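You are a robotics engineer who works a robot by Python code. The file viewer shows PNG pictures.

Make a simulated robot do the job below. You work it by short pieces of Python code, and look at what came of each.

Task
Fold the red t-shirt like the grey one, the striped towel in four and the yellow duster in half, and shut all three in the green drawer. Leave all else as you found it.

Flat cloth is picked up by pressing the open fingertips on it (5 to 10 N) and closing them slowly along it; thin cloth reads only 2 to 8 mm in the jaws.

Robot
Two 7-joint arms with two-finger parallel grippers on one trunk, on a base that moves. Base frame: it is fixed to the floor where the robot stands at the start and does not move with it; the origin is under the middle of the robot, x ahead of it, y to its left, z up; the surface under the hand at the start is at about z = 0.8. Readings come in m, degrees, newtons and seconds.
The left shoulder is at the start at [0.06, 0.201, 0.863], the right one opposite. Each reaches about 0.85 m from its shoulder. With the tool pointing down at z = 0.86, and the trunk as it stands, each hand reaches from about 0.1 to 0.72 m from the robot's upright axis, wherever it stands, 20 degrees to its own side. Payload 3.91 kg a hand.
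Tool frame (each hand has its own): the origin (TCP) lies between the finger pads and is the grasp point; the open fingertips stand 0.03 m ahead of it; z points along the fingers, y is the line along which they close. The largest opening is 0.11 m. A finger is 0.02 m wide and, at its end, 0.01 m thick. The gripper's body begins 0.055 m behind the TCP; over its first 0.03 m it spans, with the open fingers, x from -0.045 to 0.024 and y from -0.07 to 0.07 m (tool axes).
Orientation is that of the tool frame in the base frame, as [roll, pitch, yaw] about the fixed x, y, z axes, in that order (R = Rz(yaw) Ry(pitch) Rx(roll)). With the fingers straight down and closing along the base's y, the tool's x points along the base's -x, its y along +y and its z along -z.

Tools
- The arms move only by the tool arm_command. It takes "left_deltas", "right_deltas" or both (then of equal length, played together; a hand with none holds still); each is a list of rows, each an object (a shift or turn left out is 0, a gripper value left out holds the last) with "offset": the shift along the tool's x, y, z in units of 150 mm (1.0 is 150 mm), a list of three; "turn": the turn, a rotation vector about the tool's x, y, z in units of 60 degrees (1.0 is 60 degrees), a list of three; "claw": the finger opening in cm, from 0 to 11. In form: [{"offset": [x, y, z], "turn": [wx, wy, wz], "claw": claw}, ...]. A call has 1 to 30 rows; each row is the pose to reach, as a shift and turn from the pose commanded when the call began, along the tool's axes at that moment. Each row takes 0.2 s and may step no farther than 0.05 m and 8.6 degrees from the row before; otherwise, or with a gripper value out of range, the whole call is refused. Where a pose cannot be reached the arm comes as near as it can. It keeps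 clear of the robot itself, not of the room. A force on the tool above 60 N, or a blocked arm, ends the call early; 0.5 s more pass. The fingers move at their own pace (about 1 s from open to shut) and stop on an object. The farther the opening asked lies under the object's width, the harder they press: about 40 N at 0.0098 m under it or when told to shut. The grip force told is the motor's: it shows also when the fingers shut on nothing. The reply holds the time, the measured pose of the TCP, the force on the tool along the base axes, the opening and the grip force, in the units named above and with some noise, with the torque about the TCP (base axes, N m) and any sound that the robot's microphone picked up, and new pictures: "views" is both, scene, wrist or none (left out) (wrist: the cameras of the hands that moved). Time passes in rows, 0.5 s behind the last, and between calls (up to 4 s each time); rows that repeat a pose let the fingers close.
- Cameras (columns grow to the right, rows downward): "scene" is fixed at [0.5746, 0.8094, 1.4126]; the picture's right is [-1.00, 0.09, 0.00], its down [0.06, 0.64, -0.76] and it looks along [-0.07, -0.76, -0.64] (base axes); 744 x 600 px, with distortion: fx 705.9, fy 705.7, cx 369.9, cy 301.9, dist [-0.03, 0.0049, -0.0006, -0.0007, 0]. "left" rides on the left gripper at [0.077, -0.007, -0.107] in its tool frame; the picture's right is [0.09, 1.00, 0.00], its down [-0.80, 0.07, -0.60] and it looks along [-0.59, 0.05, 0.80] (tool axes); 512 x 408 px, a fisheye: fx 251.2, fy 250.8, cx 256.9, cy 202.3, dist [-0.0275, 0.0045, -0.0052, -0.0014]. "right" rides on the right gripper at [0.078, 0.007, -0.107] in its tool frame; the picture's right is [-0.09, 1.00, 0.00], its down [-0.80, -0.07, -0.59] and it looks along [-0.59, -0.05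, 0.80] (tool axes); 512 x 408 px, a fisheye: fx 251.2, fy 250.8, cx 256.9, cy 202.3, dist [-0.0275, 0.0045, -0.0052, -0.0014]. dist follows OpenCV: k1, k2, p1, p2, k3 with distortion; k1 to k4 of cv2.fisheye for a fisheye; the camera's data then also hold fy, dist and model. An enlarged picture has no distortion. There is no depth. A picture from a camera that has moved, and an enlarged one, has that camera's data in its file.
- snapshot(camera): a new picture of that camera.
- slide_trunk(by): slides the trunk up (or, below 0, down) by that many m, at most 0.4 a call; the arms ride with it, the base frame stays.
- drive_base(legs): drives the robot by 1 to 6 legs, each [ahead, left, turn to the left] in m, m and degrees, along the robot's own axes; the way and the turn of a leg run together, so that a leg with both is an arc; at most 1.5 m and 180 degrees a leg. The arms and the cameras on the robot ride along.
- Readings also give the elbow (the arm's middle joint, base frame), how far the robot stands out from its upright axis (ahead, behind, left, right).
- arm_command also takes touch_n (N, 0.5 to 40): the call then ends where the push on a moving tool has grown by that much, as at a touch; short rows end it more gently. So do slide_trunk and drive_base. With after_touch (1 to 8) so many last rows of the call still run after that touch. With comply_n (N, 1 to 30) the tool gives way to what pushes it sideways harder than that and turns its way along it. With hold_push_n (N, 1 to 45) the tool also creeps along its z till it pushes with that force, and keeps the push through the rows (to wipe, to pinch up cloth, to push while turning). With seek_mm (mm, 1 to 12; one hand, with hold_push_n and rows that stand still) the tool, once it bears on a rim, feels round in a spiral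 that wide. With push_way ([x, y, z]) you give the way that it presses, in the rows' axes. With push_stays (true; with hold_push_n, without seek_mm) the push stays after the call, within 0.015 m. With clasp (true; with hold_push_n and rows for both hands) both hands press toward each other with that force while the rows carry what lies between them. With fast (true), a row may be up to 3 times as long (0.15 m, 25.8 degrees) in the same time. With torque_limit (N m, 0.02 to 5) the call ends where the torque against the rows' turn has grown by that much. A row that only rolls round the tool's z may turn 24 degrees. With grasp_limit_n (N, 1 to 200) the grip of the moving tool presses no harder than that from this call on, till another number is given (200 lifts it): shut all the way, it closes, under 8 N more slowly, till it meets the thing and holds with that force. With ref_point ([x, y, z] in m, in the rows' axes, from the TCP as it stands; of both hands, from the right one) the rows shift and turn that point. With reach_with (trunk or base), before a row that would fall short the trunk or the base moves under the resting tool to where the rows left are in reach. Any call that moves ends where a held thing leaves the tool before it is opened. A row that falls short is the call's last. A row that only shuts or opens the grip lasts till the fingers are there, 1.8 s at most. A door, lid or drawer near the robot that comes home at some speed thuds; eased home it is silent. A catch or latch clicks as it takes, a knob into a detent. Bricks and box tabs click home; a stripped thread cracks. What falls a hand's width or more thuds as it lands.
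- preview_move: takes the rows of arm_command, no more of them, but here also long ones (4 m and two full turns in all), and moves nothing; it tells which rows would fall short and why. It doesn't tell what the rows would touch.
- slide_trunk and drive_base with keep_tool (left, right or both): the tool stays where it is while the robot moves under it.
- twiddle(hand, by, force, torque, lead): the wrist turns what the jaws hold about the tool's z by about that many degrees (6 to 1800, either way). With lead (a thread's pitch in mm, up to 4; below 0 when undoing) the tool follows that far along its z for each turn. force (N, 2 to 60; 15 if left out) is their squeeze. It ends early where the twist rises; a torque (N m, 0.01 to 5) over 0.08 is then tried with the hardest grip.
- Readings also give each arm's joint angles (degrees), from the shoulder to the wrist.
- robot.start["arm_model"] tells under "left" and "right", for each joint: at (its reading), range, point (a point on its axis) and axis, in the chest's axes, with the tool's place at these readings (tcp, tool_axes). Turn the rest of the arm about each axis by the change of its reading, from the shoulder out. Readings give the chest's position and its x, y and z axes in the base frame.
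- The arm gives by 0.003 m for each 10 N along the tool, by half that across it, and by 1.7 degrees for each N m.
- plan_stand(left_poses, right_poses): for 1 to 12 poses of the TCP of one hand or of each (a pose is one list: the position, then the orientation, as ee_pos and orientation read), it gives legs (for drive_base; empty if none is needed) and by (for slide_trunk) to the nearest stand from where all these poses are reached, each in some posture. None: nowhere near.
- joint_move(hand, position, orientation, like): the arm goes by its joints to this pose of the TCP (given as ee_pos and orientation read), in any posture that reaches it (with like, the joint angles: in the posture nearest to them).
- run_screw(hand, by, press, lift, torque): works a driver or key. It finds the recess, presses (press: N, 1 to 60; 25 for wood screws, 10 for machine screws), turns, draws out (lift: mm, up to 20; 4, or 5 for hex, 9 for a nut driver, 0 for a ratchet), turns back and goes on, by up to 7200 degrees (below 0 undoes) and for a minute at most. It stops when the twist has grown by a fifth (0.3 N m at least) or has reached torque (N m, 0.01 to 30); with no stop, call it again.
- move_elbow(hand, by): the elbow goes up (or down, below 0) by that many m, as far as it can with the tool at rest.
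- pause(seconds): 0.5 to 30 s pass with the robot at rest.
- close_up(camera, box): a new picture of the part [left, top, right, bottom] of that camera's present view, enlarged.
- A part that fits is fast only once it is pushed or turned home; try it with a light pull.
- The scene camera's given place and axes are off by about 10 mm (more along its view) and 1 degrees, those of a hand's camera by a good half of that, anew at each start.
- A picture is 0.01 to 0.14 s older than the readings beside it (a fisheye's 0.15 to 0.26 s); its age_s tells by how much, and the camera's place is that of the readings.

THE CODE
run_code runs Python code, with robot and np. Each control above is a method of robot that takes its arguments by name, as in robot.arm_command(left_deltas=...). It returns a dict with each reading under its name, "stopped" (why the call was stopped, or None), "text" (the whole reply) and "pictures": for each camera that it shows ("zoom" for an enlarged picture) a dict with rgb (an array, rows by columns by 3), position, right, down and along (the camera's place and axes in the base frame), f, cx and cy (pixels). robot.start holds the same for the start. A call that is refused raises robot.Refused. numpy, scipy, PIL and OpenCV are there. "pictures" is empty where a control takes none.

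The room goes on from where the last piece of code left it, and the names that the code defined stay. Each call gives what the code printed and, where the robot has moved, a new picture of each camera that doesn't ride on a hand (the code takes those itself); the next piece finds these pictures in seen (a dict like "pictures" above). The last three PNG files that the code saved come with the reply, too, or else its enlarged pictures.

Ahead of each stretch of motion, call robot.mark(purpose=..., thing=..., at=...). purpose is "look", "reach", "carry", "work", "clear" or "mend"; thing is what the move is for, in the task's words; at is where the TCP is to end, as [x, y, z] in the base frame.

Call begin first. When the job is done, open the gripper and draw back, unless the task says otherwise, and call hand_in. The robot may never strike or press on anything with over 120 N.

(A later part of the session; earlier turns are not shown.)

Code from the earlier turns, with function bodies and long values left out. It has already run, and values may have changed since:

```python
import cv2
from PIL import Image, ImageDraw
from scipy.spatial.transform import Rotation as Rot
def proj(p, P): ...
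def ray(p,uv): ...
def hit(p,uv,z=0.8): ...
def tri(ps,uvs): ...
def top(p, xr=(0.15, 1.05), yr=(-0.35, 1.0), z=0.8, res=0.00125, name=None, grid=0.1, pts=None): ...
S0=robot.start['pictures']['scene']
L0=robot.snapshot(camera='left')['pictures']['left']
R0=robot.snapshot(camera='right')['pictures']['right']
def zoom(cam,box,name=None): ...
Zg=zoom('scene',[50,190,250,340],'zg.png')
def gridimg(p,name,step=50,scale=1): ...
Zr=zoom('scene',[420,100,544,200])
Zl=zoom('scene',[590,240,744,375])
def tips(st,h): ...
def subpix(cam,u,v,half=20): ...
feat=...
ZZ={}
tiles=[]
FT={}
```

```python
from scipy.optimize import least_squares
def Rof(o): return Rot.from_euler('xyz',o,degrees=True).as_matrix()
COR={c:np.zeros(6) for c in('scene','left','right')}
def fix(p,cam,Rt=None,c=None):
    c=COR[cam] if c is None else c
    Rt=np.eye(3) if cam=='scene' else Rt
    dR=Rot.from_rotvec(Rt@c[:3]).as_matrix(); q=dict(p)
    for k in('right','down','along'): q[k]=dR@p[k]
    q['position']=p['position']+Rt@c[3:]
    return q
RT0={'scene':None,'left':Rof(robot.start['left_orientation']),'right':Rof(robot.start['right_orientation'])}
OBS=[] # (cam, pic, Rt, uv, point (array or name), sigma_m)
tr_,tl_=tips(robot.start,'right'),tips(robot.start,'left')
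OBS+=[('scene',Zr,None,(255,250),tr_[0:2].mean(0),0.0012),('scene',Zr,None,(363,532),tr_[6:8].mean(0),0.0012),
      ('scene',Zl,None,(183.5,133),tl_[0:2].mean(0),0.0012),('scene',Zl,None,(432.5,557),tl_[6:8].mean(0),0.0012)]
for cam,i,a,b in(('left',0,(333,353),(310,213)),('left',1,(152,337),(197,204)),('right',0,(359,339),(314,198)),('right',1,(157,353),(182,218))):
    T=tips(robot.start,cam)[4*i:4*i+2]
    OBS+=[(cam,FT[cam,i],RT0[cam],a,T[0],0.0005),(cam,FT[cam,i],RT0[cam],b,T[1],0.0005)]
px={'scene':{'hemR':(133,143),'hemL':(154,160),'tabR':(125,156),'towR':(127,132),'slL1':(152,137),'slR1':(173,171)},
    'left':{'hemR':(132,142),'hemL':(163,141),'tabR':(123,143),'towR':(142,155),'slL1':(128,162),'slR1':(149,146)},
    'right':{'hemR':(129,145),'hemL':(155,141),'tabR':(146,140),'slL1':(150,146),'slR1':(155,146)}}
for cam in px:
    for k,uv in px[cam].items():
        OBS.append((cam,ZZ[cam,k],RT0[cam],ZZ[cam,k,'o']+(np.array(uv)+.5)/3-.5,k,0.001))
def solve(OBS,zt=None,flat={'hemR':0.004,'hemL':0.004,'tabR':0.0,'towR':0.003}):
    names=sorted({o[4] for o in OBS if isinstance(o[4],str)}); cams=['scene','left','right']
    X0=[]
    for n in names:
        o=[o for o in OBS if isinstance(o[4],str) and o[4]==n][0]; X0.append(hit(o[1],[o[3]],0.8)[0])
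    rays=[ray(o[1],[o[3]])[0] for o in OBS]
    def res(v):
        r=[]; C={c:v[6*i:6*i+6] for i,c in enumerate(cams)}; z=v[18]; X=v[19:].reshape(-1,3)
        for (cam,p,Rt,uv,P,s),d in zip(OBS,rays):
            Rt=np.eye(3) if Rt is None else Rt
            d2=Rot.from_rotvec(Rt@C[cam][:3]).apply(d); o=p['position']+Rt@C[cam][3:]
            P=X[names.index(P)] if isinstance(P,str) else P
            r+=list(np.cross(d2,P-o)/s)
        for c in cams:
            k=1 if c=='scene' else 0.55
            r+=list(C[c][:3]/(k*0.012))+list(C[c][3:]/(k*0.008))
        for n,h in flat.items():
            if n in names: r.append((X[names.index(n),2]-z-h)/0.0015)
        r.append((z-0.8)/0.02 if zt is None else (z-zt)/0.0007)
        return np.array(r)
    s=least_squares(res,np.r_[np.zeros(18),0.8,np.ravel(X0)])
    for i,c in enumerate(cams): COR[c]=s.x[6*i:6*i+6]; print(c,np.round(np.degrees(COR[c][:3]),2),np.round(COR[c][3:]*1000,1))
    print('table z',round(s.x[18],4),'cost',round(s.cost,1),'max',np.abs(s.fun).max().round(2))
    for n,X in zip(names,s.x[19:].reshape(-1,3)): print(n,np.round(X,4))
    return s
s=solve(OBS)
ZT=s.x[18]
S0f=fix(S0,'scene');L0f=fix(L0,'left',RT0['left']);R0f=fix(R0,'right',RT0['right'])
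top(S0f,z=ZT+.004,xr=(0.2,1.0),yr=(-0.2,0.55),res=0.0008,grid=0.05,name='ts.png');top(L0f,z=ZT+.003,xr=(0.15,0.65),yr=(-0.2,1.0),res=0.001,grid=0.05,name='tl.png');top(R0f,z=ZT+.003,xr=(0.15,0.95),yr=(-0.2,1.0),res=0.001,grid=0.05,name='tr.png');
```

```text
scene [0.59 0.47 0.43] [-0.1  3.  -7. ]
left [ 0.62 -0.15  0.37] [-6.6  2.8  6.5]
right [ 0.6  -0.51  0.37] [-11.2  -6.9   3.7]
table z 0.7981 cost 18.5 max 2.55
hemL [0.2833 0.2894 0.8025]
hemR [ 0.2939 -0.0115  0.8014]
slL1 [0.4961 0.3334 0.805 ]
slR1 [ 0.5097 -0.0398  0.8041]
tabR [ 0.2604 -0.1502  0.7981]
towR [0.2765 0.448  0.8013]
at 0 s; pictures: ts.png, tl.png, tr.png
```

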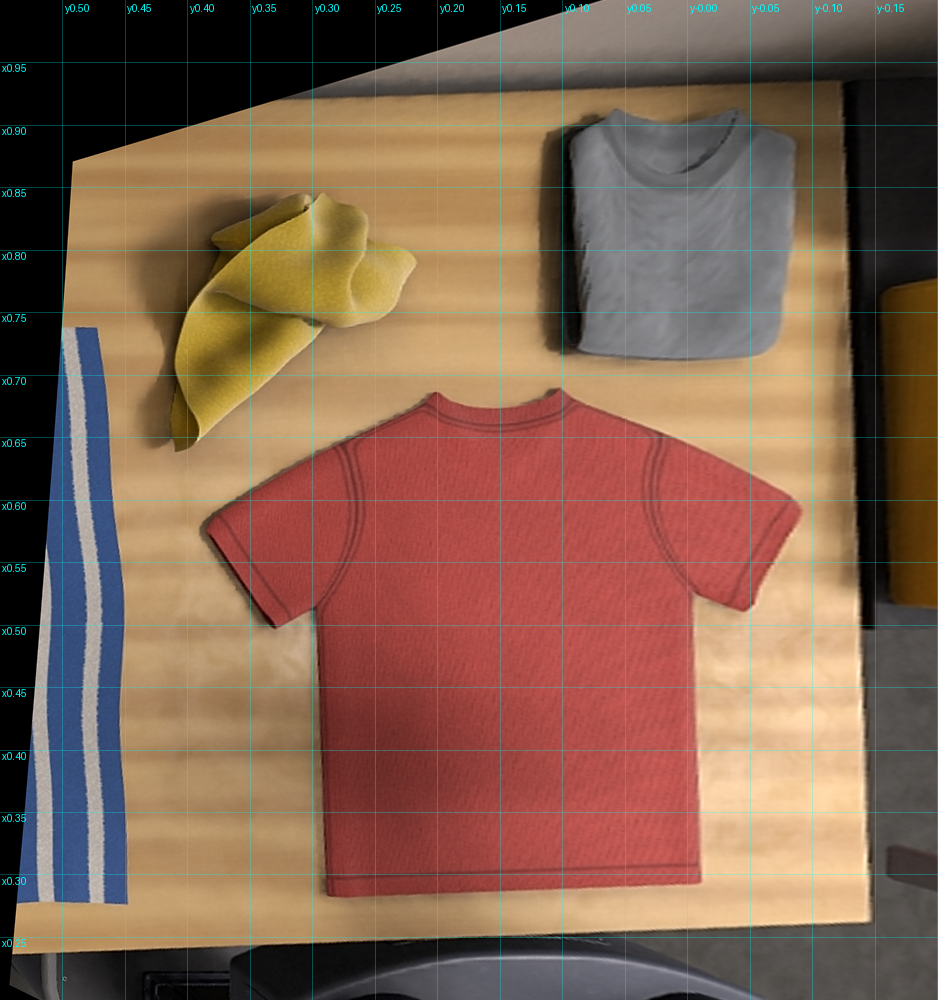

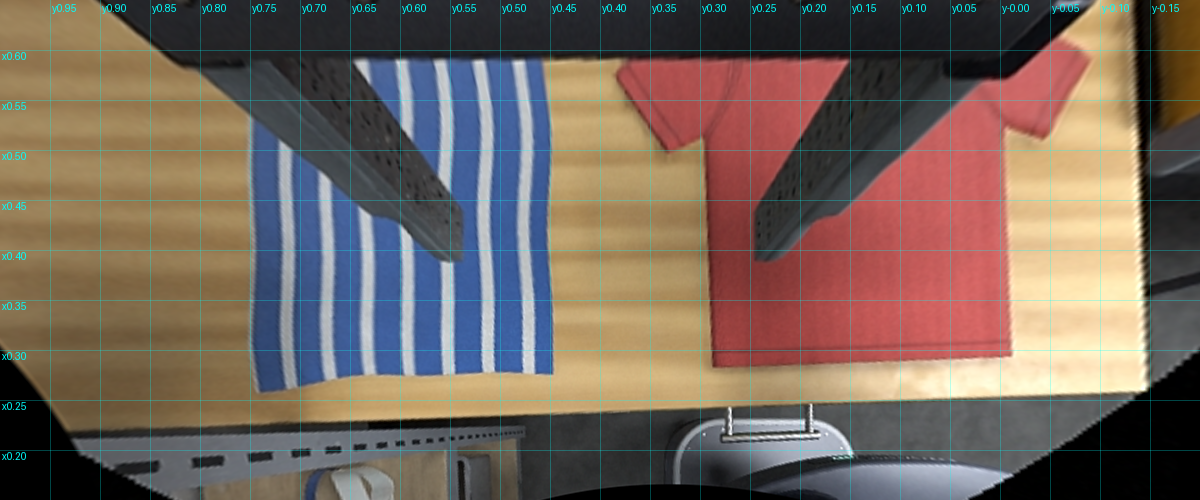

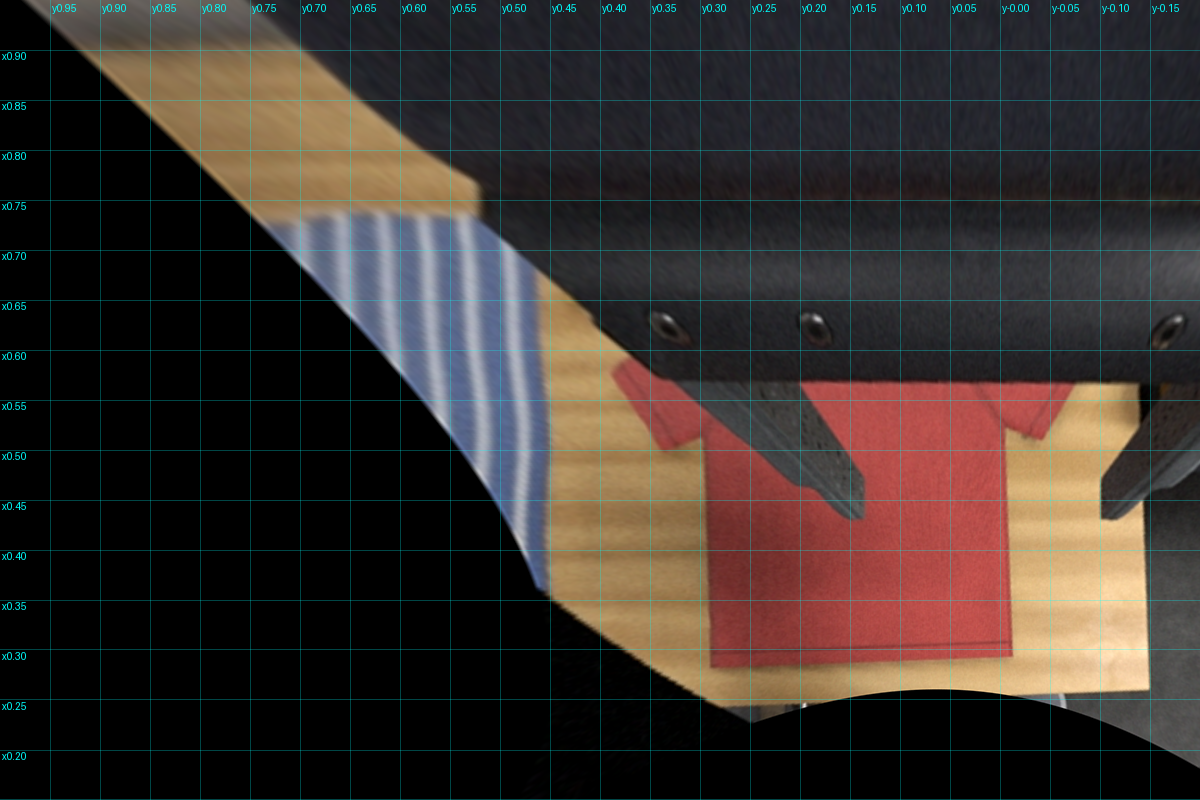

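```python
ZT=0.798
Zgf=fix(Zg,'scene')
for z in (0.81,0.82):
    P=hit(Zgf,[(70,392),(129,235),(222,163),(115,450),(640,178),(603,420),(648,290),(245,297)],z); print(z,P[:,:2].tolist())
    print('collar',np.linalg.norm(P[0]-P[1]).round(3),'top w',np.linalg.norm(P[2]-P[3]).round(3),'fold w',np.linalg.norm(P[4]-P[5]).round(3))
print(hit(Zgf,[(95,460),(570,447)],0.803))
AM=robot.start['arm_model']
def fk(h,q):
    m=AM[h]; R=np.eye(3); t=np.zeros(3); pts=[]; axs=[]
    for i in range(7):
        p=np.array(m['point'][i]); a=np.array(m['axis'][i]); a=a/np.linalg.norm(a)
        pts.append(R@p+t); axs.append(R@a)
        Ri=Rot.from_rotvec(a*np.radians(q[i]-m['at'][i])).as_matrix()
        t=R@(p-Ri@p)+t; R=R@Ri
    return R@np.array(m['tcp'])+t, R@np.array(m['tool_axes']).T, np.array(pts), np.array(axs)
def ik(h,p,R,q0,chest,it=60):
    q=np.array(q0,float); lim=np.array(AM[h]['range']); p=np.array(p)-chest
    for _ in range(it):
        t,Rc,pts,axs=fk(h,q)
        e=np.r_[p-t,0.3*Rot.from_matrix(R@Rc.T).as_rotvec()]
        if np.linalg.norm(e)<2e-4: break
        J=np.vstack([np.cross(axs,t-pts).T,0.3*axs.T])
        w=np.ones(7)
        for k in range(2):
            Jw=J*w; dq=w*(Jw.T@np.linalg.solve(Jw@Jw.T+1e-4*np.eye(6),e))
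            dq*=min(1,0.25/np.abs(dq).max())
            qn=q+np.degrees(dq); bad=(qn<lim[:,0]+3)|(qn>lim[:,1]-3)
            if not bad.any(): break
            w[bad]=0.02
        q=np.clip(qn,lim[:,0]+3,lim[:,1]-3)
    return q,np.linalg.norm(e),pts+chest
for h in('left','right'):
    t,R,pts,axs=fk(h,AM[h]['at']); print(h,np.linalg.norm(pts[3]-pts[1]),np.linalg.norm(pts[5]-pts[3]),np.linalg.norm(t-pts[5]))
# handle
Zh2=fix(zoom('left',[80,0,240,110]),'left',RT0['left'])
for z in(0.75,0.72,0.69,0.65): print(z,hit(Zh2,[(238,289),(396,298),(190,241),(383,195)],z).tolist())
Zh3=zoom('right',[360,0,460,60],'a.png')
```

```text
0.81 [[0.9082, 0.0691], [0.9086, -0.0256], [0.8828, -0.0723], [0.8851, 0.1023], [0.7165, -0.0507], [0.7179, 0.0978], [0.7078, 0.023], [0.8569, 0.017]]
collar 0.095 top w 0.175 fold w 0.149
0.82 [[0.9026, 0.0815], [0.903, -0.0115], [0.8776, -0.0575], [0.8798, 0.1142], [0.7141, -0.0362], [0.7155, 0.1098], [0.7056, 0.0362], [0.8522, 0.0304]]
collar 0.093 top w 0.172 fold w 0.146
[[0.8944 0.0989 0.803 ]
 [0.7299 0.1035 0.803 ]]
left 0.33794063088063264 0.31202676167277704 0.20500031707292551
right 0.33797202546956456 0.31204070247325105 0.20500019512185833
0.75 [[0.2138, 0.1503, 0.75], [0.2094, 0.2674, 0.75], [0.1901, 0.1257, 0.75], [0.1568, 0.2656, 0.75]]
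0.72 [[0.2126, 0.1327, 0.72], [0.208, 0.2587, 0.72], [0.1872, 0.1062, 0.72], [0.1513, 0.2568, 0.72]]
0.69 [[0.2115, 0.1152, 0.69], [0.2065, 0.25, 0.69], [0.1843, 0.0868, 0.69], [0.1459, 0.2479, 0.69]]
0.65 [[0.21, 0.0917, 0.65], [0.2046, 0.2384, 0.65], [0.1804, 0.0608, 0.65], [0.1386, 0.2362, 0.65]]
at 0 s; pictures: a.png
```

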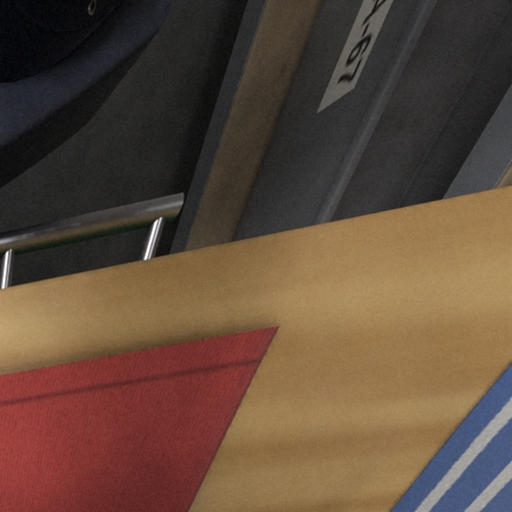

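```python
print(tri([Zh2,fix(Zh3,'right',RT0['right'])],[(396,298),(183,204)]))
def Rz(a): return Rot.from_euler('z',a,degrees=True).as_matrix()
def Rx(a): return Rot.from_euler('x',a,degrees=True).as_matrix()
def Ry(a): return Rot.from_euler('y',a,degrees=True).as_matrix()
RD=np.diag([-1.,1,-1])
TH=2.0; O=np.array([0.2886,0.139,0]); 
def sh(u,v,z=0): return O+Rz(TH)@np.array([u,v,0])+np.array([0,0,ZT+z])
def segd(a,b,c,d):
    s=np.linspace(0,1,15)[:,None]; return np.linalg.norm((a+s*(b-a))[:,None]-(c+s*(d-c))[None],axis=2).min()
def caps(pts,p,R):
    return [(pts[1],pts[3],0.06),(pts[3],pts[5],0.052),(pts[5],p-0.11*R[:,2],0.048),(p-0.075*R[:,2]+0.05*R[:,1],p-0.075*R[:,2]-0.05*R[:,1],0.03),(p+R@[0.078,0,-0.115],p+R@[0.04,0,-0.13],0.025),(p,p-0.06*R[:,2],0.015)]
def clear(A,B): return min((segd(a,b,c,d)-r-s,i,j) for i,(a,b,r) in enumerate(A) for j,(c,d,s) in enumerate(B))
def sim(pathL,pathR,q0,chest,show=True):
    q={h:np.array(q0[h]) for h in q0}; out=[]
    for a,b in zip(pathL,pathR):
        C={};E={}
        for h,(p,R) in(('left',a),('right',b)):
            q[h],E[h],pts=ik(h,p,R,q[h],chest); C[h]=caps(pts,np.array(p),R); E[h+'e']=pts[3]
        c=clear(C['left'],C['right'])
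        if show: print('L',np.round(q['left']).astype(int),round(E['left'],3),np.round(E['lefte'],2),'R',np.round(q['right']).astype(int),round(E['right'],3),np.round(E['righte'],2),'clr',round(c[0],3),c[1:])
    return q
Q0={h:robot.start[h+'_joint angles'] for h in('left','right')}
def tcp(tip,R): return np.array(tip)-0.03*R[:,2]
def sidefold(sg,u,vg,yaw,t0,t1,vf=0.089,n=5,hk=0.75,z1=0.02):
    out=[]; r=vg-vf
    for s in np.linspace(0,1,n):
        a=np.pi*s; R=Rz(TH)@Rx(sg*(t0+(t1-t0)*s))@Rz(yaw)@RD
        out.append((tcp(sh(u,sg*(vf+r*np.cos(a)),hk*r*np.sin(a)+z1*s),R),R))
    return out
for by,dz in((0,0),(0,0.12),(0.1,0.12)):
  for near in('left','right'):
    print('base',by,'trunk',dz,'near hand',near)
    ch=np.array([0.0,by,0.863+dz])
    for sg in(1,-1):
        yn=-90 if near=='left' else 90
        A=sidefold(sg,0.035,0.14,yn,-15,45,n=3); B=sidefold(sg,0.275,0.205,-yn,-15,45,n=3)
        sim(*((A,B) if near=='left' else (B,A)),Q0,ch)
```

```text
(array([0.2078, 0.2592, 0.7222]), [0.0003, 0.0003])
base 0 trunk 0 near hand left
L [   3   -2  -13  118   -6   62 -102] 0.0 [0.05 0.32 1.18] R [-53  91 -21   5  -1  97 -44] 0.132 [0.26 0.05 0.95] clr 0.03 (2, 1)
L [-12   2   9 117 -33  78 -54] 0.0 [0.07 0.31 1.18] R [-42  78 -13   5   9  98 -52] 0.026 [ 0.3  -0.02  1.01] clr 0.036 (1, 1)
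L [-27  29  15 115 -47  96 -22] 0.0 [0.2  0.23 1.17] R [-19  53   2  65  27  57 -85] 0.0 [ 0.31 -0.19  1.09] clr 0.074 (1, 1)
L [-22  38  36 102 -39  83 -13] 0.0 [0.25 0.22 1.14] R [ -6  47  17  66 -18  72 -68] 0.0 [ 0.3  -0.26  1.09] clr 0.064 (1, 1)
L [ 12  11  47 115 -14  61 -46] 0.0 [0.12 0.33 1.17] R [-42  72 -33  14   0 112 -66] 0.007 [ 0.3  -0.04  1.03] clr 0.008 (2, 1)
L [  41    5   38  126   28   53 -109] 0.0 [0.08 0.33 1.17] R [-53  92 -52  11   0 112 -61] 0.089 [0.26 0.05 0.95] clr -0.023 (2, 1)
base 0 trunk 0 near hand right
L [  19   38    4   60   -8   80 -102] 0.0 [0.26 0.35 1.09] R [-60  78  19  34 -31 104 -20] 0.0 [0.22 0.04 1.03] clr -0.045 (1, 1)
L [-14  37  -3  59 -32  92 -75] 0.0 [0.26 0.25 1.13] R [-41  47  28  79 -25  64 -18] 0.0 [ 0.25 -0.13  1.13] clr -0.02 (1, 1)
L [-32  62  -9  54 -47 100 -56] 0.0 [0.31 0.11 1.07] R [ -9  39  43 112 -16  22 -36] 0.0 [ 0.27 -0.26  1.12] clr -0.006 (1, 1)
L [-28  72  27  32 -51 103 -47] 0.0 [0.34 0.09 1.01] R [-21  19  17 116 -12  50 -47] 0.0 [ 0.16 -0.28  1.18] clr 0.019 (1, 2)
L [  1  46  42  56 -33  89 -55] 0.0 [0.3  0.29 1.08] R [-44  37  14  90 -27  86 -24] 0.0 [ 0.2  -0.16  1.17] clr 0.033 (1, 1)
L [ 39  49  54  70 -14  73 -82] 0.0 [0.26 0.43 1.02] R [-64  64  -4  64 -27 110 -27] 0.0 [0.19 0.   1.09] clr 0.033 (1, 1)
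base 0 trunk 0.12 near hand left
L [  11   15  -15  126   -1   37 -113] 0.0 [0.14 0.33 1.28] R [-50 100   3   5 -25  90 -41] 0.118 [0.27 0.06 1.02] clr 0.035 (1, 1)
L [-29  16 -18 129 -39  51 -48] 0.0 [0.14 0.27 1.3 ] R [-37  83  12  14 -16  86 -51] 0.0 [ 0.33 -0.02  1.09] clr 0.048 (1, 1)
L [-46  47 -14 119 -43  67 -19] 0.0 [0.23 0.12 1.26] R [  0  67  30  69  -4  43 -77] 0.0 [ 0.37 -0.25  1.11] clr 0.094 (3, 3)
L [-23  50  27 109 -49  66  -5] 0.0 [0.3  0.18 1.22] R [  0  55  18  73 -23  57 -67] 0.0 [ 0.34 -0.27  1.16] clr 0.09 (1, 1)
L [ 13  27  43 126 -35  41 -33] 0.0 [0.21 0.34 1.26] R [-33  70   7  38 -34  94 -52] 0.0 [ 0.33 -0.08  1.15] clr 0.058 (1, 1)
L [ 64  41  61 131 -21  30 -79] 0.0 [0.16 0.48 1.15] R [-48 102 -43   5  -5 111 -54] 0.075 [0.28 0.05 1.  ] clr 0.004 (2, 1)
base 0 trunk 0.12 near hand right
L [  23   46    4   67   -8   65 -105] 0.0 [0.28 0.37 1.17] R [-57  84  18  44 -33  88 -16] 0.0 [0.24 0.05 1.11] clr 0.006 (0, 1)
L [-13  42  -9  73 -30  73 -71] 0.0 [0.28 0.24 1.24] R [-39  56  25  89 -32  47 -14] 0.0 [ 0.28 -0.1   1.22] clr 0.04 (1, 1)
L [-32  71 -16  59 -41  87 -49] 0.0 [0.33 0.08 1.14] R [-11  54  32 116 -38   4 -25] 0.0 [ 0.33 -0.22  1.19] clr 0.024 (1, 1)
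L [-23  78  23  43 -51  88 -41] 0.0 [0.36 0.1  1.1 ] R [-17  35  14 123 -27  28 -39] 0.0 [ 0.24 -0.24  1.26] clr 0.04 (1, 1)
L [  7  51  39  71 -36  71 -54] 0.0 [0.32 0.3  1.17] R [-46  46   7  99 -29  67 -21] 0.0 [ 0.23 -0.12  1.26] clr 0.066 (1, 1)
L [ 42  60  52  75 -21  63 -87] 0.0 [0.28 0.44 1.07] R [-58  75   2  69 -31  98 -18] 0.0 [0.23 0.03 1.16] clr 0.048 (0, 1)
base 0.1 trunk 0.12 near hand left
L [  2  18  -4 132  -8  29 -87] 0.0 [0.16 0.41 1.29] R [-45  99   6   5 -31  96 -46] 0.056 [0.29 0.14 1.02] clr 0.019 (1, 1)
L [-39  26 -10 124 -32  55 -35] 0.0 [0.17 0.32 1.3 ] R [-25  64  17  49 -21  72 -52] 0.0 [ 0.34 -0.03  1.17] clr 0.069 (1, 1)
L [-53  55 -10 105 -33  76 -18] 0.0 [0.23 0.16 1.24] R [ 14  62  35  75  -7  48 -82] 0.0 [ 0.35 -0.22  1.11] clr 0.094 (3, 3)
L [-31  63  32  92 -49  75  -1] 0.0 [0.32 0.21 1.18] R [  9  50  15  75 -20  58 -80] 0.0 [ 0.32 -0.21  1.17] clr 0.063 (1, 0)
L [ -3  40  44 118 -47  45 -10] 0.0 [0.28 0.38 1.23] R [-25  57   4  58 -34  84 -55] 0.0 [ 0.32 -0.05  1.2 ] clr 0.058 (1, 1)
L [ 40  48  56 133 -48  18 -38] 0.0 [0.25 0.53 1.14] R [-44 100 -50  11  -2 110 -59] 0.017 [0.3  0.14 1.01] clr -0.017 (2, 1)
base 0.1 trunk 0.12 near hand right
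L [ 15  45   8  77 -12  58 -92] 0.0 [0.29 0.44 1.19] R [-49  68  17  76 -34  74 -12] 0.0 [0.26 0.08 1.18] clr 0.037 (0, 1)
L [-20  48  -4  69 -31  77 -60] 0.0 [0.29 0.3  1.23] R [-28  44  26 107 -32  41 -18] 0.0 [ 0.27 -0.08  1.25] clr 0.055 (1, 1)
L [-36  84 -11  37 -40 100 -49] 0.0 [0.33 0.13 1.09] R [ 13  48  41 127 -34   9 -42] 0.0 [ 0.3  -0.23  1.18] clr 0.018 (1, 1)
L [-37  96  25   8 -51 100 -47] 0.012 [0.33 0.1  1.02] R [ -3  25   9 130 -19  28 -64] 0.0 [ 0.2  -0.2   1.27] clr 0.015 (1, 1)
L [ -5  58  39  63 -39  72 -45] 0.0 [0.35 0.34 1.16] R [-41  35   1 114 -31  60 -28] 0.0 [ 0.2  -0.08  1.29] clr 0.084 (1, 1)
L [ 34  63  54  80 -27  53 -74] 0.0 [0.31 0.51 1.07] R [-55  63  -2  92 -33  85 -17] 0.0 [0.23 0.07 1.21] clr 0.086 (0, 1)
at 0 s; pictures: none, as the robot has not moved
```

```python
from scipy.interpolate import PchipInterpolator, CubicSpline
ST=dict(robot.start); CLAW={'left':11.,'right':11.}
def pose(h): return np.array(ST[h+'_ee_pos']),Rof(ST[h+'_orientation'])
def mkrows(h,poses,p0=None,R0=None):
    if p0 is None: p0,R0=pose(h)
    out=[]
    for q in poses:
        r={'offset':(R0.T@(np.array(q[0])-p0)/0.15).tolist(),'turn':(np.degrees(Rot.from_matrix(R0.T@q[1]).as_rotvec())/60).tolist()}
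        if len(q)>2 and q[2] is not None: r['claw']=float(np.clip(q[2],0,11))
        out.append(r)
    return out
def show(r,keys=('ee_pos','orientation','wrist_force','gripper_width','grip_force','joint angles','elbow')):
    print('t',r.get('time_s'),'stopped',r.get('stopped'),'base',r.get('robot x, y, heading'),'chest',r.get('chest position'))
    for h in('left','right'):
        if h+'_ee_pos' in r: print(' ',h,*[r.get(h+'_'+k) for k in keys])
    std=('time_s','left_','right_','trunk travel','robot x','stands out','chest ')
    ex=[l for l in r['text'].split('\n') if not l.startswith(std)]
    if ex: print('  >>',' | '.join(ex))
def upd(r,quiet=False):
    for k,v in r.items():
        if k!='pictures': ST[k]=v
    if not quiet: show(r)
    return r
def go(L=None,R=None,quiet=False,**kw):
    a={}
    if L is not None: a['left_deltas']=mkrows('left',L)
    if R is not None: a['right_deltas']=mkrows('right',R)
    for h,P in(('left',L),('right',R)):
        if P is not None:
            for q in P:
                if len(q)>2 and q[2] is not None: CLAW[h]=q[2]
    return upd(robot.arm_command(**a,**kw),quiet)
def prev(L=None,R=None,off=(0,0,0),full=False):
    a={}; off=np.array(off)
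    if L is not None: a['left_deltas']=mkrows('left',[(np.array(q[0])-off,)+tuple(q[1:]) for q in L])
    if R is not None: a['right_deltas']=mkrows('right',[(np.array(q[0])-off,)+tuple(q[1:]) for q in R])
    r=robot.preview_move(**a); return r if full else r['text']
def curve(keys,ts=None):
    # keys: (p,R,claw); smooth in position, orientation relative to the first key
    ts=np.linspace(0,1,len(keys)) if ts is None else np.array(ts,float)
    P=PchipInterpolator(ts,np.array([k[0] for k in keys]))
    from scipy.spatial.transform import Slerp
    S=Slerp(ts,Rot.from_matrix([k[1] for k in keys]))
    C=lambda t: float(np.interp(t,ts,[k[2] for k in keys]))
    return lambda t:(P(t),S(np.clip(t,0,1)).as_matrix(),C(t))
def ease(n,e=0.5):
    s=np.arange(1,n+1)/n; return (1-e)*s+e*(3*s**2-2*s**3)
def sample(fs,vmax=0.04,wmax=7.5,nmin=2,e=0.5):
    for n in range(nmin,200):
        t=np.r_[0,ease(n,e)]; ok=True; out=[]
        for f in fs:
            if f is None: out.append(None); continue
            q=[f(x) for x in t]
            for a,b in zip(q[:-1],q[1:]):
                if np.linalg.norm(a[0]-b[0])>vmax or np.degrees(Rot.from_matrix(a[1].T@b[1]).magnitude())>wmax: ok=False;break
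            out.append(q[1:])
            if not ok: break
        if ok: return out
def here(h): return pose(h)+(CLAW[h],)
def plan(L=None,R=None,ts=None,**kw):
    return sample([None if K is None else curve([here(h)]+list(K),ts) for h,K in(('left',L),('right',R))],**kw)
def move(L=None,R=None,ts=None,vmax=0.04,wmax=7.5,nmin=2,e=0.5,**kw):
    A,B=plan(L,R,ts,vmax=vmax,wmax=wmax,nmin=nmin,e=e); n=len(A or B)
    for i in range(0,n,30):
        r=go(None if A is None else A[i:i+30],None if B is None else B[i:i+30],quiet=i+30<n,**kw)
        if r['stopped']:
            if i+30<n: show(r)
            break
    return r
def cam(c):
    r=robot.snapshot(camera=c); p=r['pictures'][c]
    return fix(p,c,None if c=='scene' else pose(c)[1])
def czoom(c,box,name=None):
    return fix(zoom(c,box,name),c,None if c=='scene' else pose(c)[1])
def save(p,name,s=2): Image.fromarray(p['rgb']).resize((int(p['rgb'].shape[1]*s),int(p['rgb'].shape[0]*s)),Image.LANCZOS).save(name)
def sidekeys(sg,u,vi,ve,hz,pitch=0,t1=45,n=4):
    out=[]
    for s in np.linspace(0,1,n):
        a=np.pi*s; R=Rz(TH)@Rx(sg*t1*s)@Ry(-pitch*s)@RD
        out.append((tcp(sh(u,sg*((vi+ve)/2+(vi-ve)/2*np.cos(a)),hz*np.sin(a)+0.004+0.024*s),R),R,0))
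    return out
for by,dz in((0.1,0.15),(0.14,0.15)):
  for near in('right','left'):
    for sg in(1,-1):
        A=sidekeys(sg,0.025,0.11,0.06,0.02); B=sidekeys(sg,0.28,0.18,-0.01,0.06,pitch=12)
        L,R=(A,B) if near=='left' else (B,A)
        print(by,dz,'near',near,'sg',sg,'::',prev(L,R,off=(-0.01,by,dz)))
```

```text
0.1 0.15 near right sg 1 :: every row is in reach
0.1 0.15 near right sg -1 :: every row is in reach
0.1 0.15 near left sg 1 :: right hand would fall short: row 1 (row 1: joint 4 at its end (1 is at the shoulder); short by 0.025 m and 0.0 degrees; another posture of the arm reaches the last pose; with reach_with the robot looks for a place from which the rows are in reach)
0.1 0.15 near left sg -1 :: every row is in reach
0.14 0.15 near right sg 1 :: every row is in reach
0.14 0.15 near right sg -1 :: every row is in reach
0.14 0.15 near left sg 1 :: every row is in reach
0.14 0.15 near left sg -1 :: every row is in reach
at 0 s; pictures: scene
```

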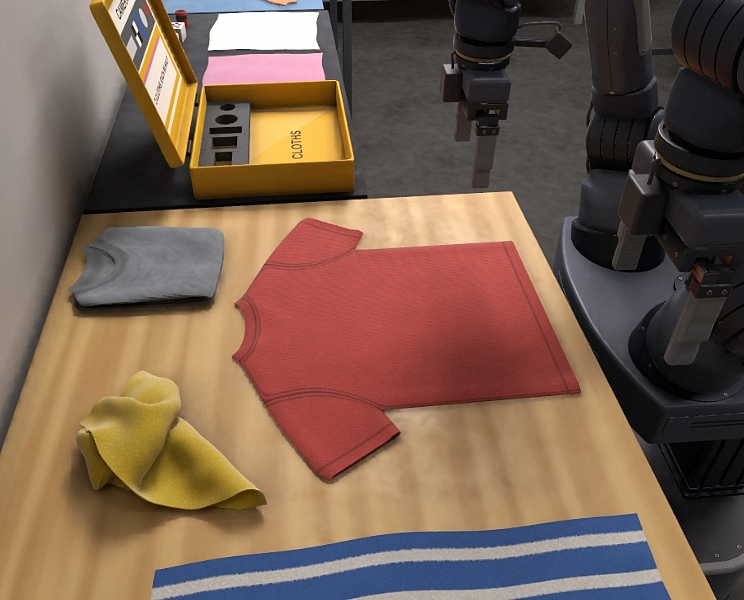

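```python
for by,dz in((0.14,0.15),(0.11,0.18),(0.17,0.18)):
  for near in('right','left'):
    print('base',by,'trunk',dz,'near',near)
    LL=[];RR=[]
    for sg in(1,-1):
        A=sidekeys(sg,0.025,0.11,0.06,0.02,n=3); B=sidekeys(sg,0.28,0.18,-0.01,0.06,pitch=12,n=3)
        L,R=(A,B) if near=='left' else (B,A); LL+=[q[:2] for q in L]; RR+=[q[:2] for q in R]
    sim(LL,RR,Q0,np.array([-0.01,by,0.863+dz]))
```

```text
base 0.14 trunk 0.15 near right
L [  2  52   7  76 -31  57  23] 0.0 [0.32 0.42 1.2 ] R [-49  54   0 103 -20  41  64] 0.0 [0.23 0.06 1.27] clr 0.082 (0, 1)
L [-24  57  -1  68 -42  74  42] 0.0 [0.31 0.3  1.23] R [-27  41  12 119 -16  21  49] 0.0 [ 0.25 -0.06  1.29] clr 0.073 (1, 1)
L [-38  83  -8  45 -50  90  48] 0.0 [0.31 0.16 1.12] R [ 14  49  36 128 -17   6  26] 0.0 [ 0.3 -0.2  1.2] clr 0.019 (1, 1)
L [-33  92  13  15 -29  85  41] 0.0 [0.33 0.17 1.06] R [-23  33  -5 128 -34  31  48] 0.0 [ 0.22 -0.09  1.31] clr 0.013 (1, 1)
L [-11  58  21  69 -24  50  38] 0.0 [0.33 0.35 1.2 ] R [-44  41  -8 118 -35  55  64] 0.0 [ 0.21 -0.    1.31] clr 0.084 (1, 1)
L [ 24  59  39  89 -17  27  14] 0.0 [0.31 0.51 1.14] R [-54  60  -9 103 -34  74  72] 0.0 [0.22 0.1  1.25] clr 0.084 (4, 2)
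base 0.14 trunk 0.15 near left
L [ -7  33  15 130 -49  36  67] 0.0 [0.23 0.42 1.29] R [-36  93   1  14 -17  85  37] 0.0 [0.32 0.13 1.06] clr -0.003 (1, 1)
L [-26  42  14 118 -46  64  79] 0.0 [0.25 0.33 1.28] R [-19  58  10  67 -10  50  28] 0.0 [ 0.32 -0.04  1.21] clr 0.071 (1, 1)
L [-38  60  10 102 -45  84  84] 0.0 [0.28 0.23 1.23] R [16 58 30 85  0 29  0] 0.0 [ 0.32 -0.2   1.15] clr 0.084 (2, 4)
L [-32  57  22 102 -44  50  85] 0.0 [0.29 0.27 1.24] R [ -5  55  -2  72 -22  57  15] 0.0 [ 0.32 -0.11  1.21] clr 0.07 (1, 0)
L [-13  44  28 119 -45  26  78] 0.0 [0.28 0.37 1.26] R [-31  59 -12  66 -33  70  35] 0.0 [0.3  0.02 1.23] clr 0.058 (1, 1)
L [ 14  49  37 129 -52   3  64] 0.0 [0.29 0.48 1.2 ] R [-43  84 -17  45 -41  86  43] 0.0 [0.29 0.14 1.12] clr 0.003 (1, 1)
base 0.11 trunk 0.18 near right
L [  5  54   5  76 -30  54  19] 0.0 [0.32 0.4  1.22] R [-51  61   0  97 -20  40  66] 0.0 [0.24 0.06 1.28] clr 0.072 (0, 1)
L [-22  57  -5  72 -41  67  41] 0.0 [0.31 0.27 1.25] R [-31  48  10 115 -19  17  54] 0.0 [ 0.27 -0.05  1.3 ] clr 0.074 (1, 1)
L [-37  82 -11  51 -48  83  50] 0.0 [0.32 0.14 1.15] R [  6  55  30 125 -26   0  36] 0.0 [ 0.33 -0.19  1.21] clr 0.021 (1, 1)
L [-29  87  10  31 -28  75  42] 0.0 [0.34 0.16 1.12] R [-31  41  -9 126 -31  24  51] 0.0 [ 0.24 -0.07  1.32] clr 0.03 (1, 1)
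L [ -8  58  19  73 -22  45  34] 0.0 [0.33 0.34 1.23] R [-51  50 -13 114 -29  50  63] 0.0 [0.21 0.02 1.32] clr 0.087 (1, 1)
L [ 28  62  39  88 -16  27   7] 0.0 [0.31 0.5  1.15] R [-60  68 -14  97 -28  72  69] 0.0 [0.21 0.12 1.26] clr 0.084 (4, 2)
base 0.11 trunk 0.18 near left
L [ -6  35   7 132 -55  29  66] 0.0 [0.24 0.39 1.31] R [-37  99   0  10 -15  83  39] 0.013 [0.31 0.12 1.07] clr 0.003 (1, 1)
L [-26  43   7 122 -50  56  78] 0.0 [0.26 0.3  1.31] R [-21  63   8  64 -10  47  29] 0.0 [ 0.33 -0.04  1.22] clr 0.077 (1, 1)
L [-38  62   5 107 -46  76  84] 0.0 [0.28 0.19 1.26] R [13 63 30 84 -3 25  1] 0.0 [ 0.34 -0.21  1.16] clr 0.084 (2, 4)
L [-31  57  17 107 -45  42  85] 0.0 [0.29 0.24 1.27] R [ -8  59  -4  71 -21  54  17] 0.0 [ 0.34 -0.11  1.22] clr 0.088 (1, 0)
L [-12  45  23 123 -48  19  76] 0.0 [0.28 0.35 1.29] R [-33  65 -14  63 -30  69  37] 0.0 [0.3  0.02 1.24] clr 0.061 (1, 1)
L [ 21  52  34 130 -58   2  61] 0.0 [0.3  0.47 1.21] R [-44  93 -20  33 -37  89  42] 0.0 [0.29 0.13 1.11] clr -0.0 (1, 1)
base 0.17 trunk 0.18 near right
L [  0  57   7  75 -33  55  27] 0.0 [0.33 0.44 1.22] R [-47  55  -2 108 -22  34  64] 0.0 [0.24 0.09 1.3 ] clr 0.101 (0, 1)
L [-26  62  -1  66 -42  73  45] 0.0 [0.32 0.3  1.24] R [-21  43  12 123 -20  16  47] 0.0 [ 0.26 -0.04  1.3 ] clr 0.079 (1, 1)
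L [-39  92  -8  34 -48  93  47] 0.0 [0.31 0.17 1.11] R [ 22  53  35 129 -26   6  26] 0.0 [ 0.3 -0.2  1.2] clr 0.016 (1, 1)
L [-35 100  12   5 -28  86  41] 0.01 [0.32 0.17 1.05] R [-19  36  -8 130 -40  24  48] 0.0 [ 0.24 -0.07  1.32] clr 0.009 (1, 1)
L [-14  63  19  67 -24  47  40] 0.0 [0.34 0.36 1.21] R [-43  44 -12 122 -39  47  65] 0.0 [0.22 0.03 1.33] clr 0.09 (4, 2)
L [ 20  64  37  87 -20  23  17] 0.0 [0.33 0.52 1.15] R [-53  62 -12 108 -36  66  73] 0.0 [0.23 0.14 1.27] clr 0.084 (4, 2)
base 0.17 trunk 0.18 near left
L [-13  41  12 128 -55  32  77] 0.0 [0.27 0.41 1.3 ] R [-33  87   0  30 -17  74  38] 0.0 [0.33 0.14 1.12] clr 0.017 (1, 1)
L [-30  49  13 114 -47  61  83] 0.0 [0.27 0.33 1.29] R [-14  58  10  72 -11  45  25] 0.0 [ 0.33 -0.03  1.24] clr 0.076 (1, 1)
L [-41  67   9  96 -43  83  85] 0.0 [0.28 0.22 1.24] R [21 61 31 85 -2 30 -4] 0.0 [ 0.32 -0.19  1.16] clr 0.084 (2, 4)
L [-35  63  20  96 -45  48  87] 0.0 [0.3  0.26 1.25] R [ -1  56  -2  72 -23  54  12] 0.0 [ 0.33 -0.09  1.22] clr 0.068 (1, 0)
L [-20  51  23 115 -50  21  84] 0.0 [0.29 0.36 1.28] R [-28  59 -13  71 -35  64  35] 0.0 [0.3  0.04 1.25] clr 0.061 (1, 1)
L [ -3  52  20 126 -61  -9  78] 0.0 [0.31 0.43 1.24] R [-42  84 -19  52 -41  79  46] 0.0 [0.3  0.17 1.16] clr -0.001 (1, 1)
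at 0 s; pictures: none, as the robot has not moved
```

```python
robot.mark(purpose='reach',thing='red t-shirt',at=[0.56,0.345,0.85])
upd(robot.slide_trunk(by=0.18,keep_tool='both'))
upd(robot.drive_base(legs=[[-0.008,0.115,0]],keep_tool='left'))
L1=cam('left');R1=cam('right'); save(R1,'r.png')
```

```text
t 3.3 stopped None base [-0.0005, -0.0034, -0.0] chest [0.0013, 0.0009, 1.0426]
  left [0.2997, 0.3861, 1.0434] [-179.9, -0.2, 180.0] [0.1, 0.0, 0.1] 0.11 0.1 [17.9, -7.2, -4.7, 111.7, -20.5, 68.9, -16.2] [0.02, 0.304, 1.362]
  right [0.3766, 0.019, 0.9824] [-179.9, -0.2, -180.0] [-0.1, 0.0, -0.3] 0.11 0.0 [-39.2, 33.5, -0.1, 101.6, -17.9, 59.2, 50.2] [0.204, -0.188, 1.348]
t 6.2 stopped None base [-0.01, 0.1154, -0.2] chest [-0.0067, 0.1149, 1.0426]
  left [0.2997, 0.3852, 1.0449] [-180.0, -0.1, 180.0] [-0.3, -0.1, 0.0] 0.11 0.0 [8.7, -7.4, 9.3, 119.2, -20.2, 69.5, 7.8] [0.009, 0.424, 1.36]
  right [0.3685, 0.133, 0.9833] [-179.9, -0.1, -180.0] [0.2, 0.0, 0.0] 0.11 0.0 [-39.2, 33.3, -0.1, 101.6, -17.9, 59.4, 50.2] [0.196, -0.074, 1.348]
at 6 s; pictures: scene, r.png
```

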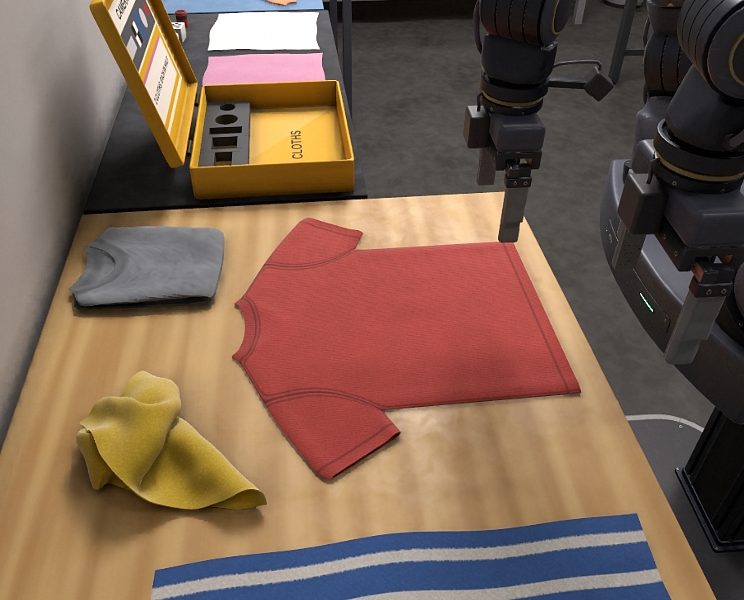

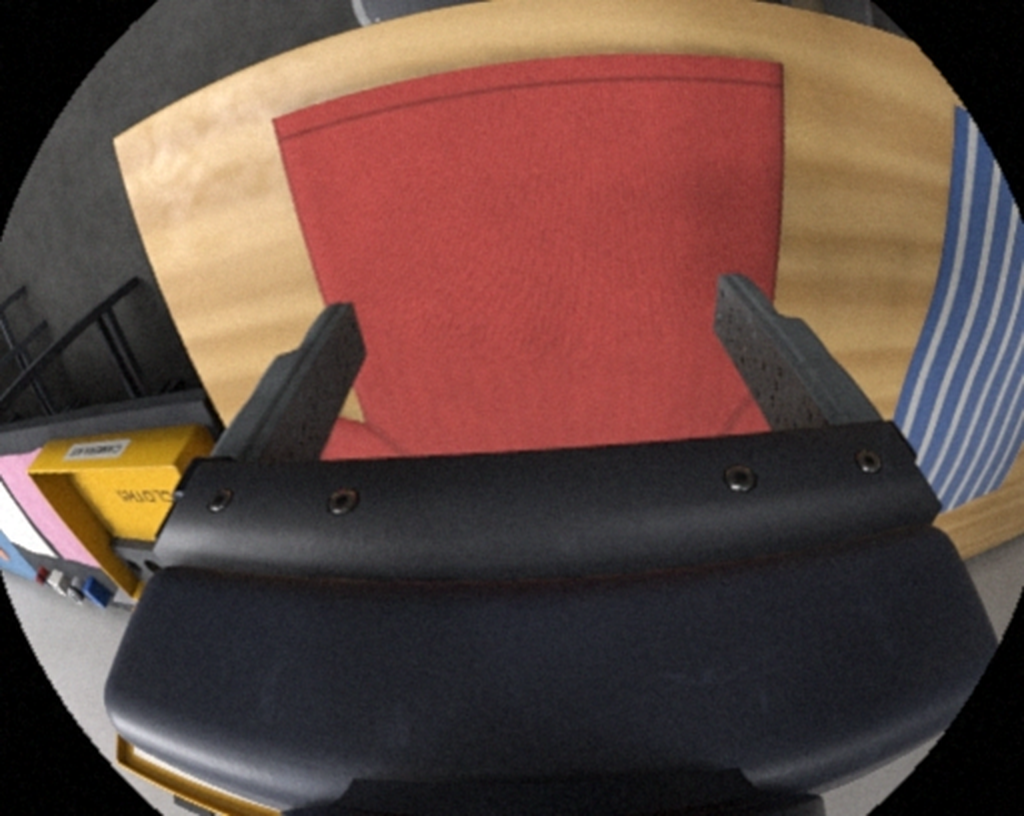

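```python
RS=Rz(TH)@RD
pl=tcp(sh(0.278,0.194,0.016),RS); pr=tcp(sh(0.024,0.125,0.012),RS)
robot.mark(purpose='reach',thing='red t-shirt',at=pl.tolist())
KL=[(pl+[-0.03,0.005,0.06],RS,4.5),(pl,RS,4.0)]; KR=[(pr+[0.005,-0.025,0.05],RS,4.2),(pr,RS,3.6)]
A,B=plan(KL,KR,ts=[0,0.72,1]); print(len(A),prev(A,B))
move(KL,KR,ts=[0,0.72,1])
L1=cam('left');R1=cam('right'); save(L1,'l.png'); save(R1,'r.png')
```

```text
12 every row is in reach
t 9.8 stopped None base [-0.01, 0.1154, -0.2] chest [-0.0057, 0.1154, 1.0426]
  left [0.5594, 0.3427, 0.8452] [179.9, 0.3, -178.1] [0.2, -0.1, 0.3] 0.0393 0.1 [5.5, 50.9, 5.2, 78.2, -30.4, 53.9, 18.4] [0.313, 0.412, 1.234]
  right [0.3078, 0.2642, 0.8411] [-180.0, -0.1, -177.8] [-0.1, -0.5, 0.1] 0.037 0.0 [-52.4, 59.8, 0.1, 96.7, -18.7, 41.1, 66.3] [0.23, 0.072, 1.282]
  >> left joints allow a turn about the tool's z of: [210.0, -190.0] | right joints allow a turn about the tool's z of: [160.0, -270.0]
at 10 s; pictures: scene, l.png, r.png
```

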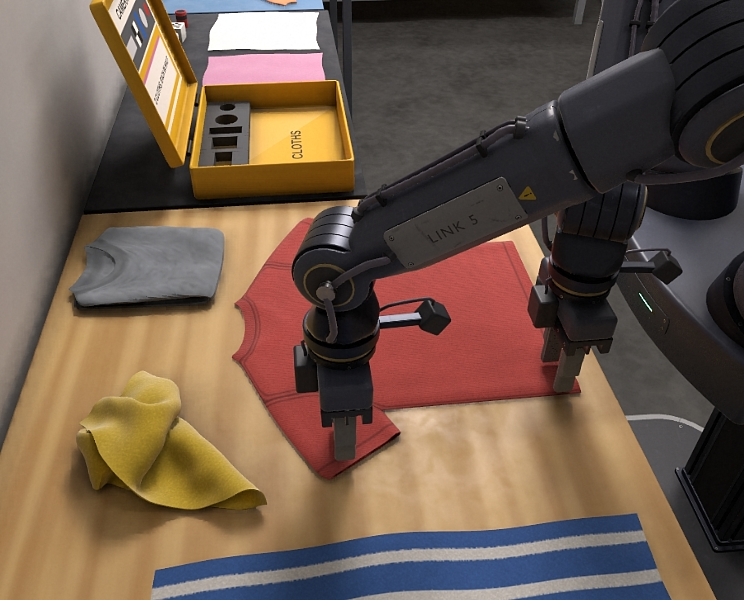

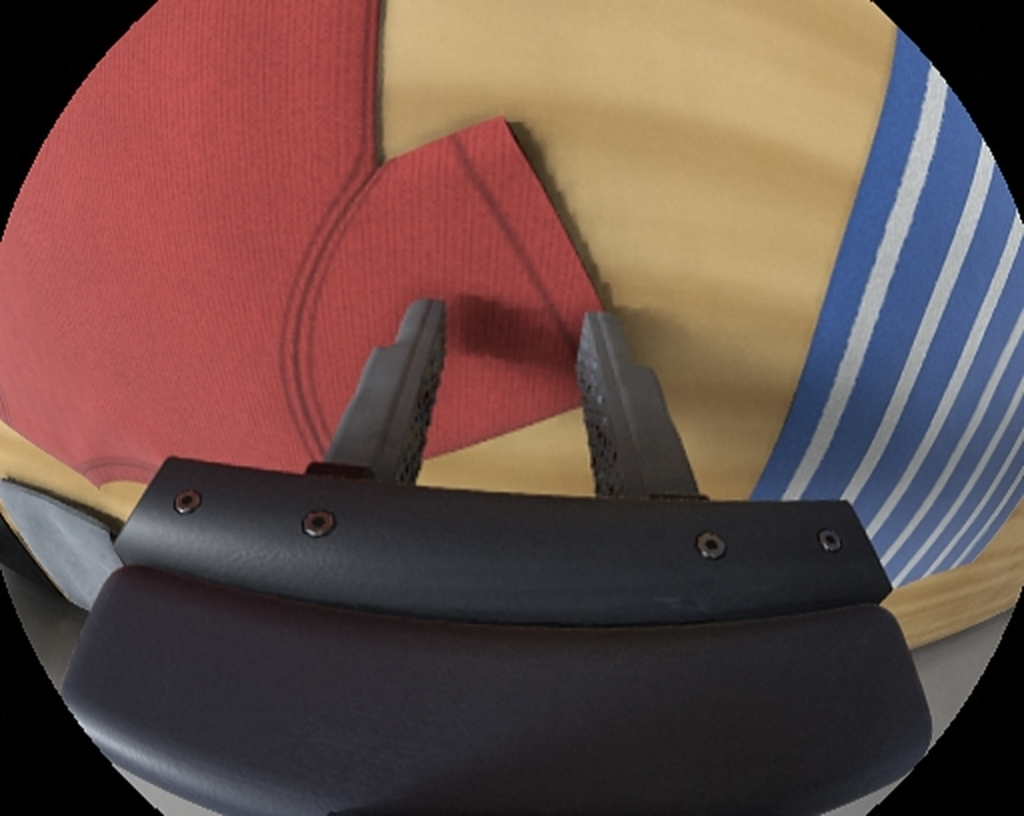

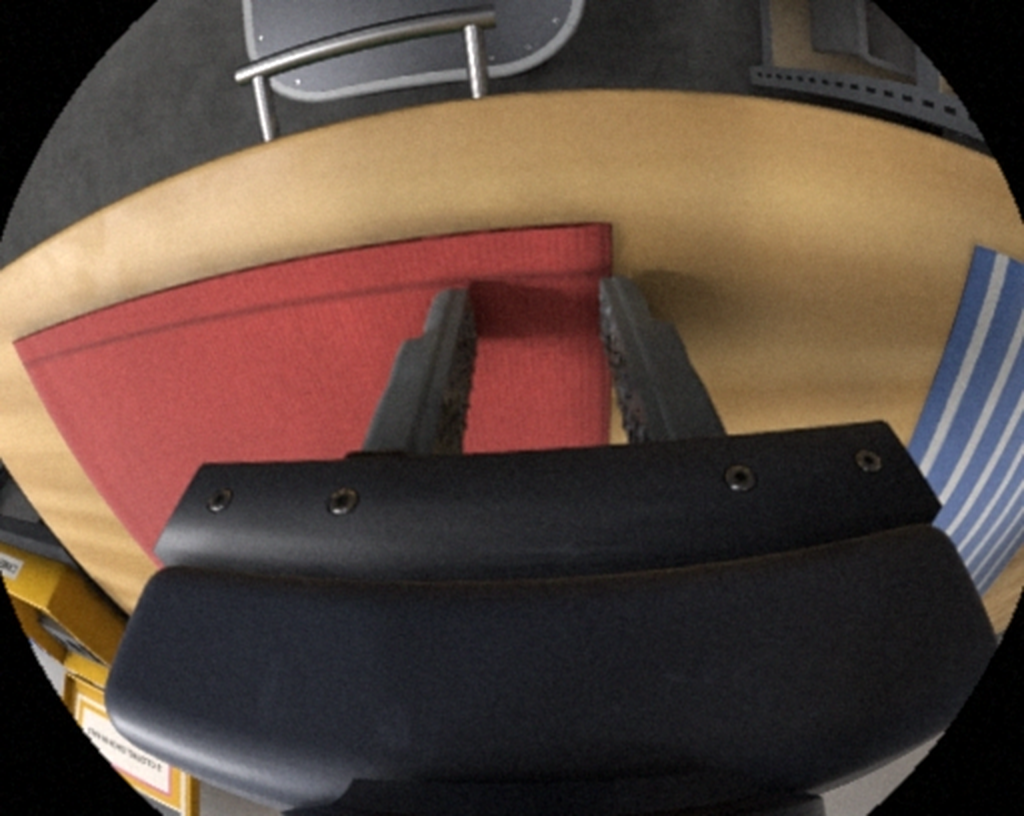

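```python
def foot(h,p,name,z=None,r=0.08):
    z=ZT+0.004 if z is None else z
    c=pose(h)[0]; T=tips(ST,h)
    top(p,xr=(c[0]-r,c[0]+r),yr=(c[1]-r,c[1]+r),z=z,res=r/300,grid=0.02,name=name,pts=T)
foot('left',L1,'a.png');foot('right',R1,'b.png')
print(hit(R1,[(305.5,112),(7,171)],ZT+.003),hit(L1,[(252,58)],ZT+.006))
print(tri([L0f,R1],[(332,48),(376,38)]))
```

```text
[[ 0.284   0.287   0.801 ]
 [ 0.2944 -0.0064  0.801 ]] [[0.4973 0.3328 0.804 ]]
(array([0.1999, 0.6902, 0.0336]), [0.0001, 0.0001])
at 10 s; pictures: a.png, b.png
```

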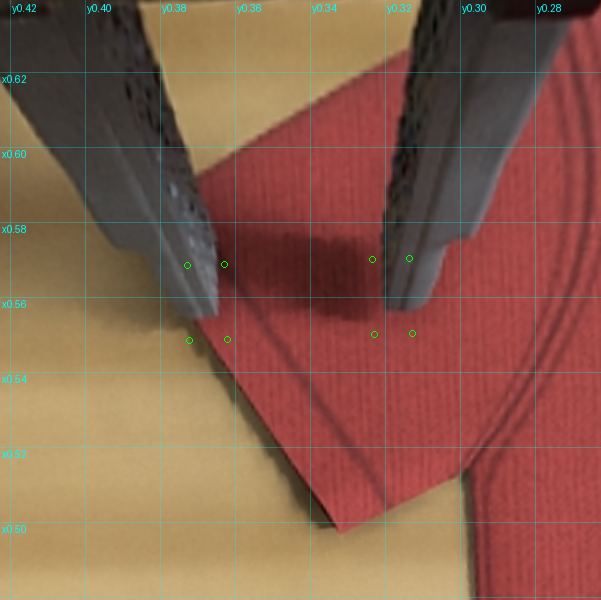

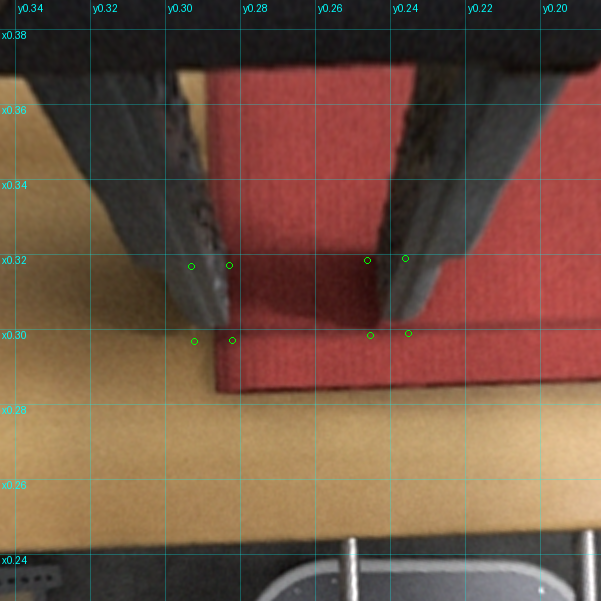

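```python
def pinchrows(h,down,keep,nwait=5,nclose=8,nend=3,shift=(0,0,0)):
    # keep: +1 keeps the finger on the tool's +y side still, -1 the other, 0 symmetric
    p,R=pose(h); w=ST[h+'_gripper_width']; c=CLAW[h]; p=p+np.array(shift); out=[]
    out.append((p+R[:,2]*down*0.6,R,c))
    out+=[(p+R[:,2]*down,R,c)]*nwait
    for i in range(1,nclose+1):
        s=i/nclose; out.append((p+R[:,2]*down+keep*R[:,1]*min(s*w,w-0.006)/2,R,c*(1-s)))
    return out+[out[-1]]*nend
robot.mark(purpose='reach',thing='red t-shirt',at=[0.56,0.326,0.83])
r=go(pinchrows('left',0.011,-1),pinchrows('right',0.007,-1,shift=(0,-0.002,0)),hold_push_n=7)
L1=cam('left');R1=cam('right'); save(L1,'l.png'); save(R1,'r.png')
```

```text
t 18.2 stopped None base [-0.01, 0.1154, -0.2] chest [-0.0063, 0.1154, 1.0426]
  left [0.5597, 0.3268, 0.8326] [179.8, 0.1, -177.9] [-0.2, 1.5, 7.0] 0.0032 39.5 [3.8, 53.1, 4.5, 77.9, -30.6, 52.8, 20.5] [0.322, 0.402, 1.227]
  right [0.3078, 0.2483, 0.8323] [179.8, 0.3, -177.8] [0.0, 2.0, 6.7] 0.0048 6.9 [-51.7, 59.3, -1.0, 99.9, -19.4, 37.8, 66.0] [0.232, 0.068, 1.283]
  >> left joints allow a turn about the tool's z of: [210.0, -190.0] | right joints allow a turn about the tool's z of: [160.0, -270.0]
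at 18 s; pictures: scene, l.png, r.png
```

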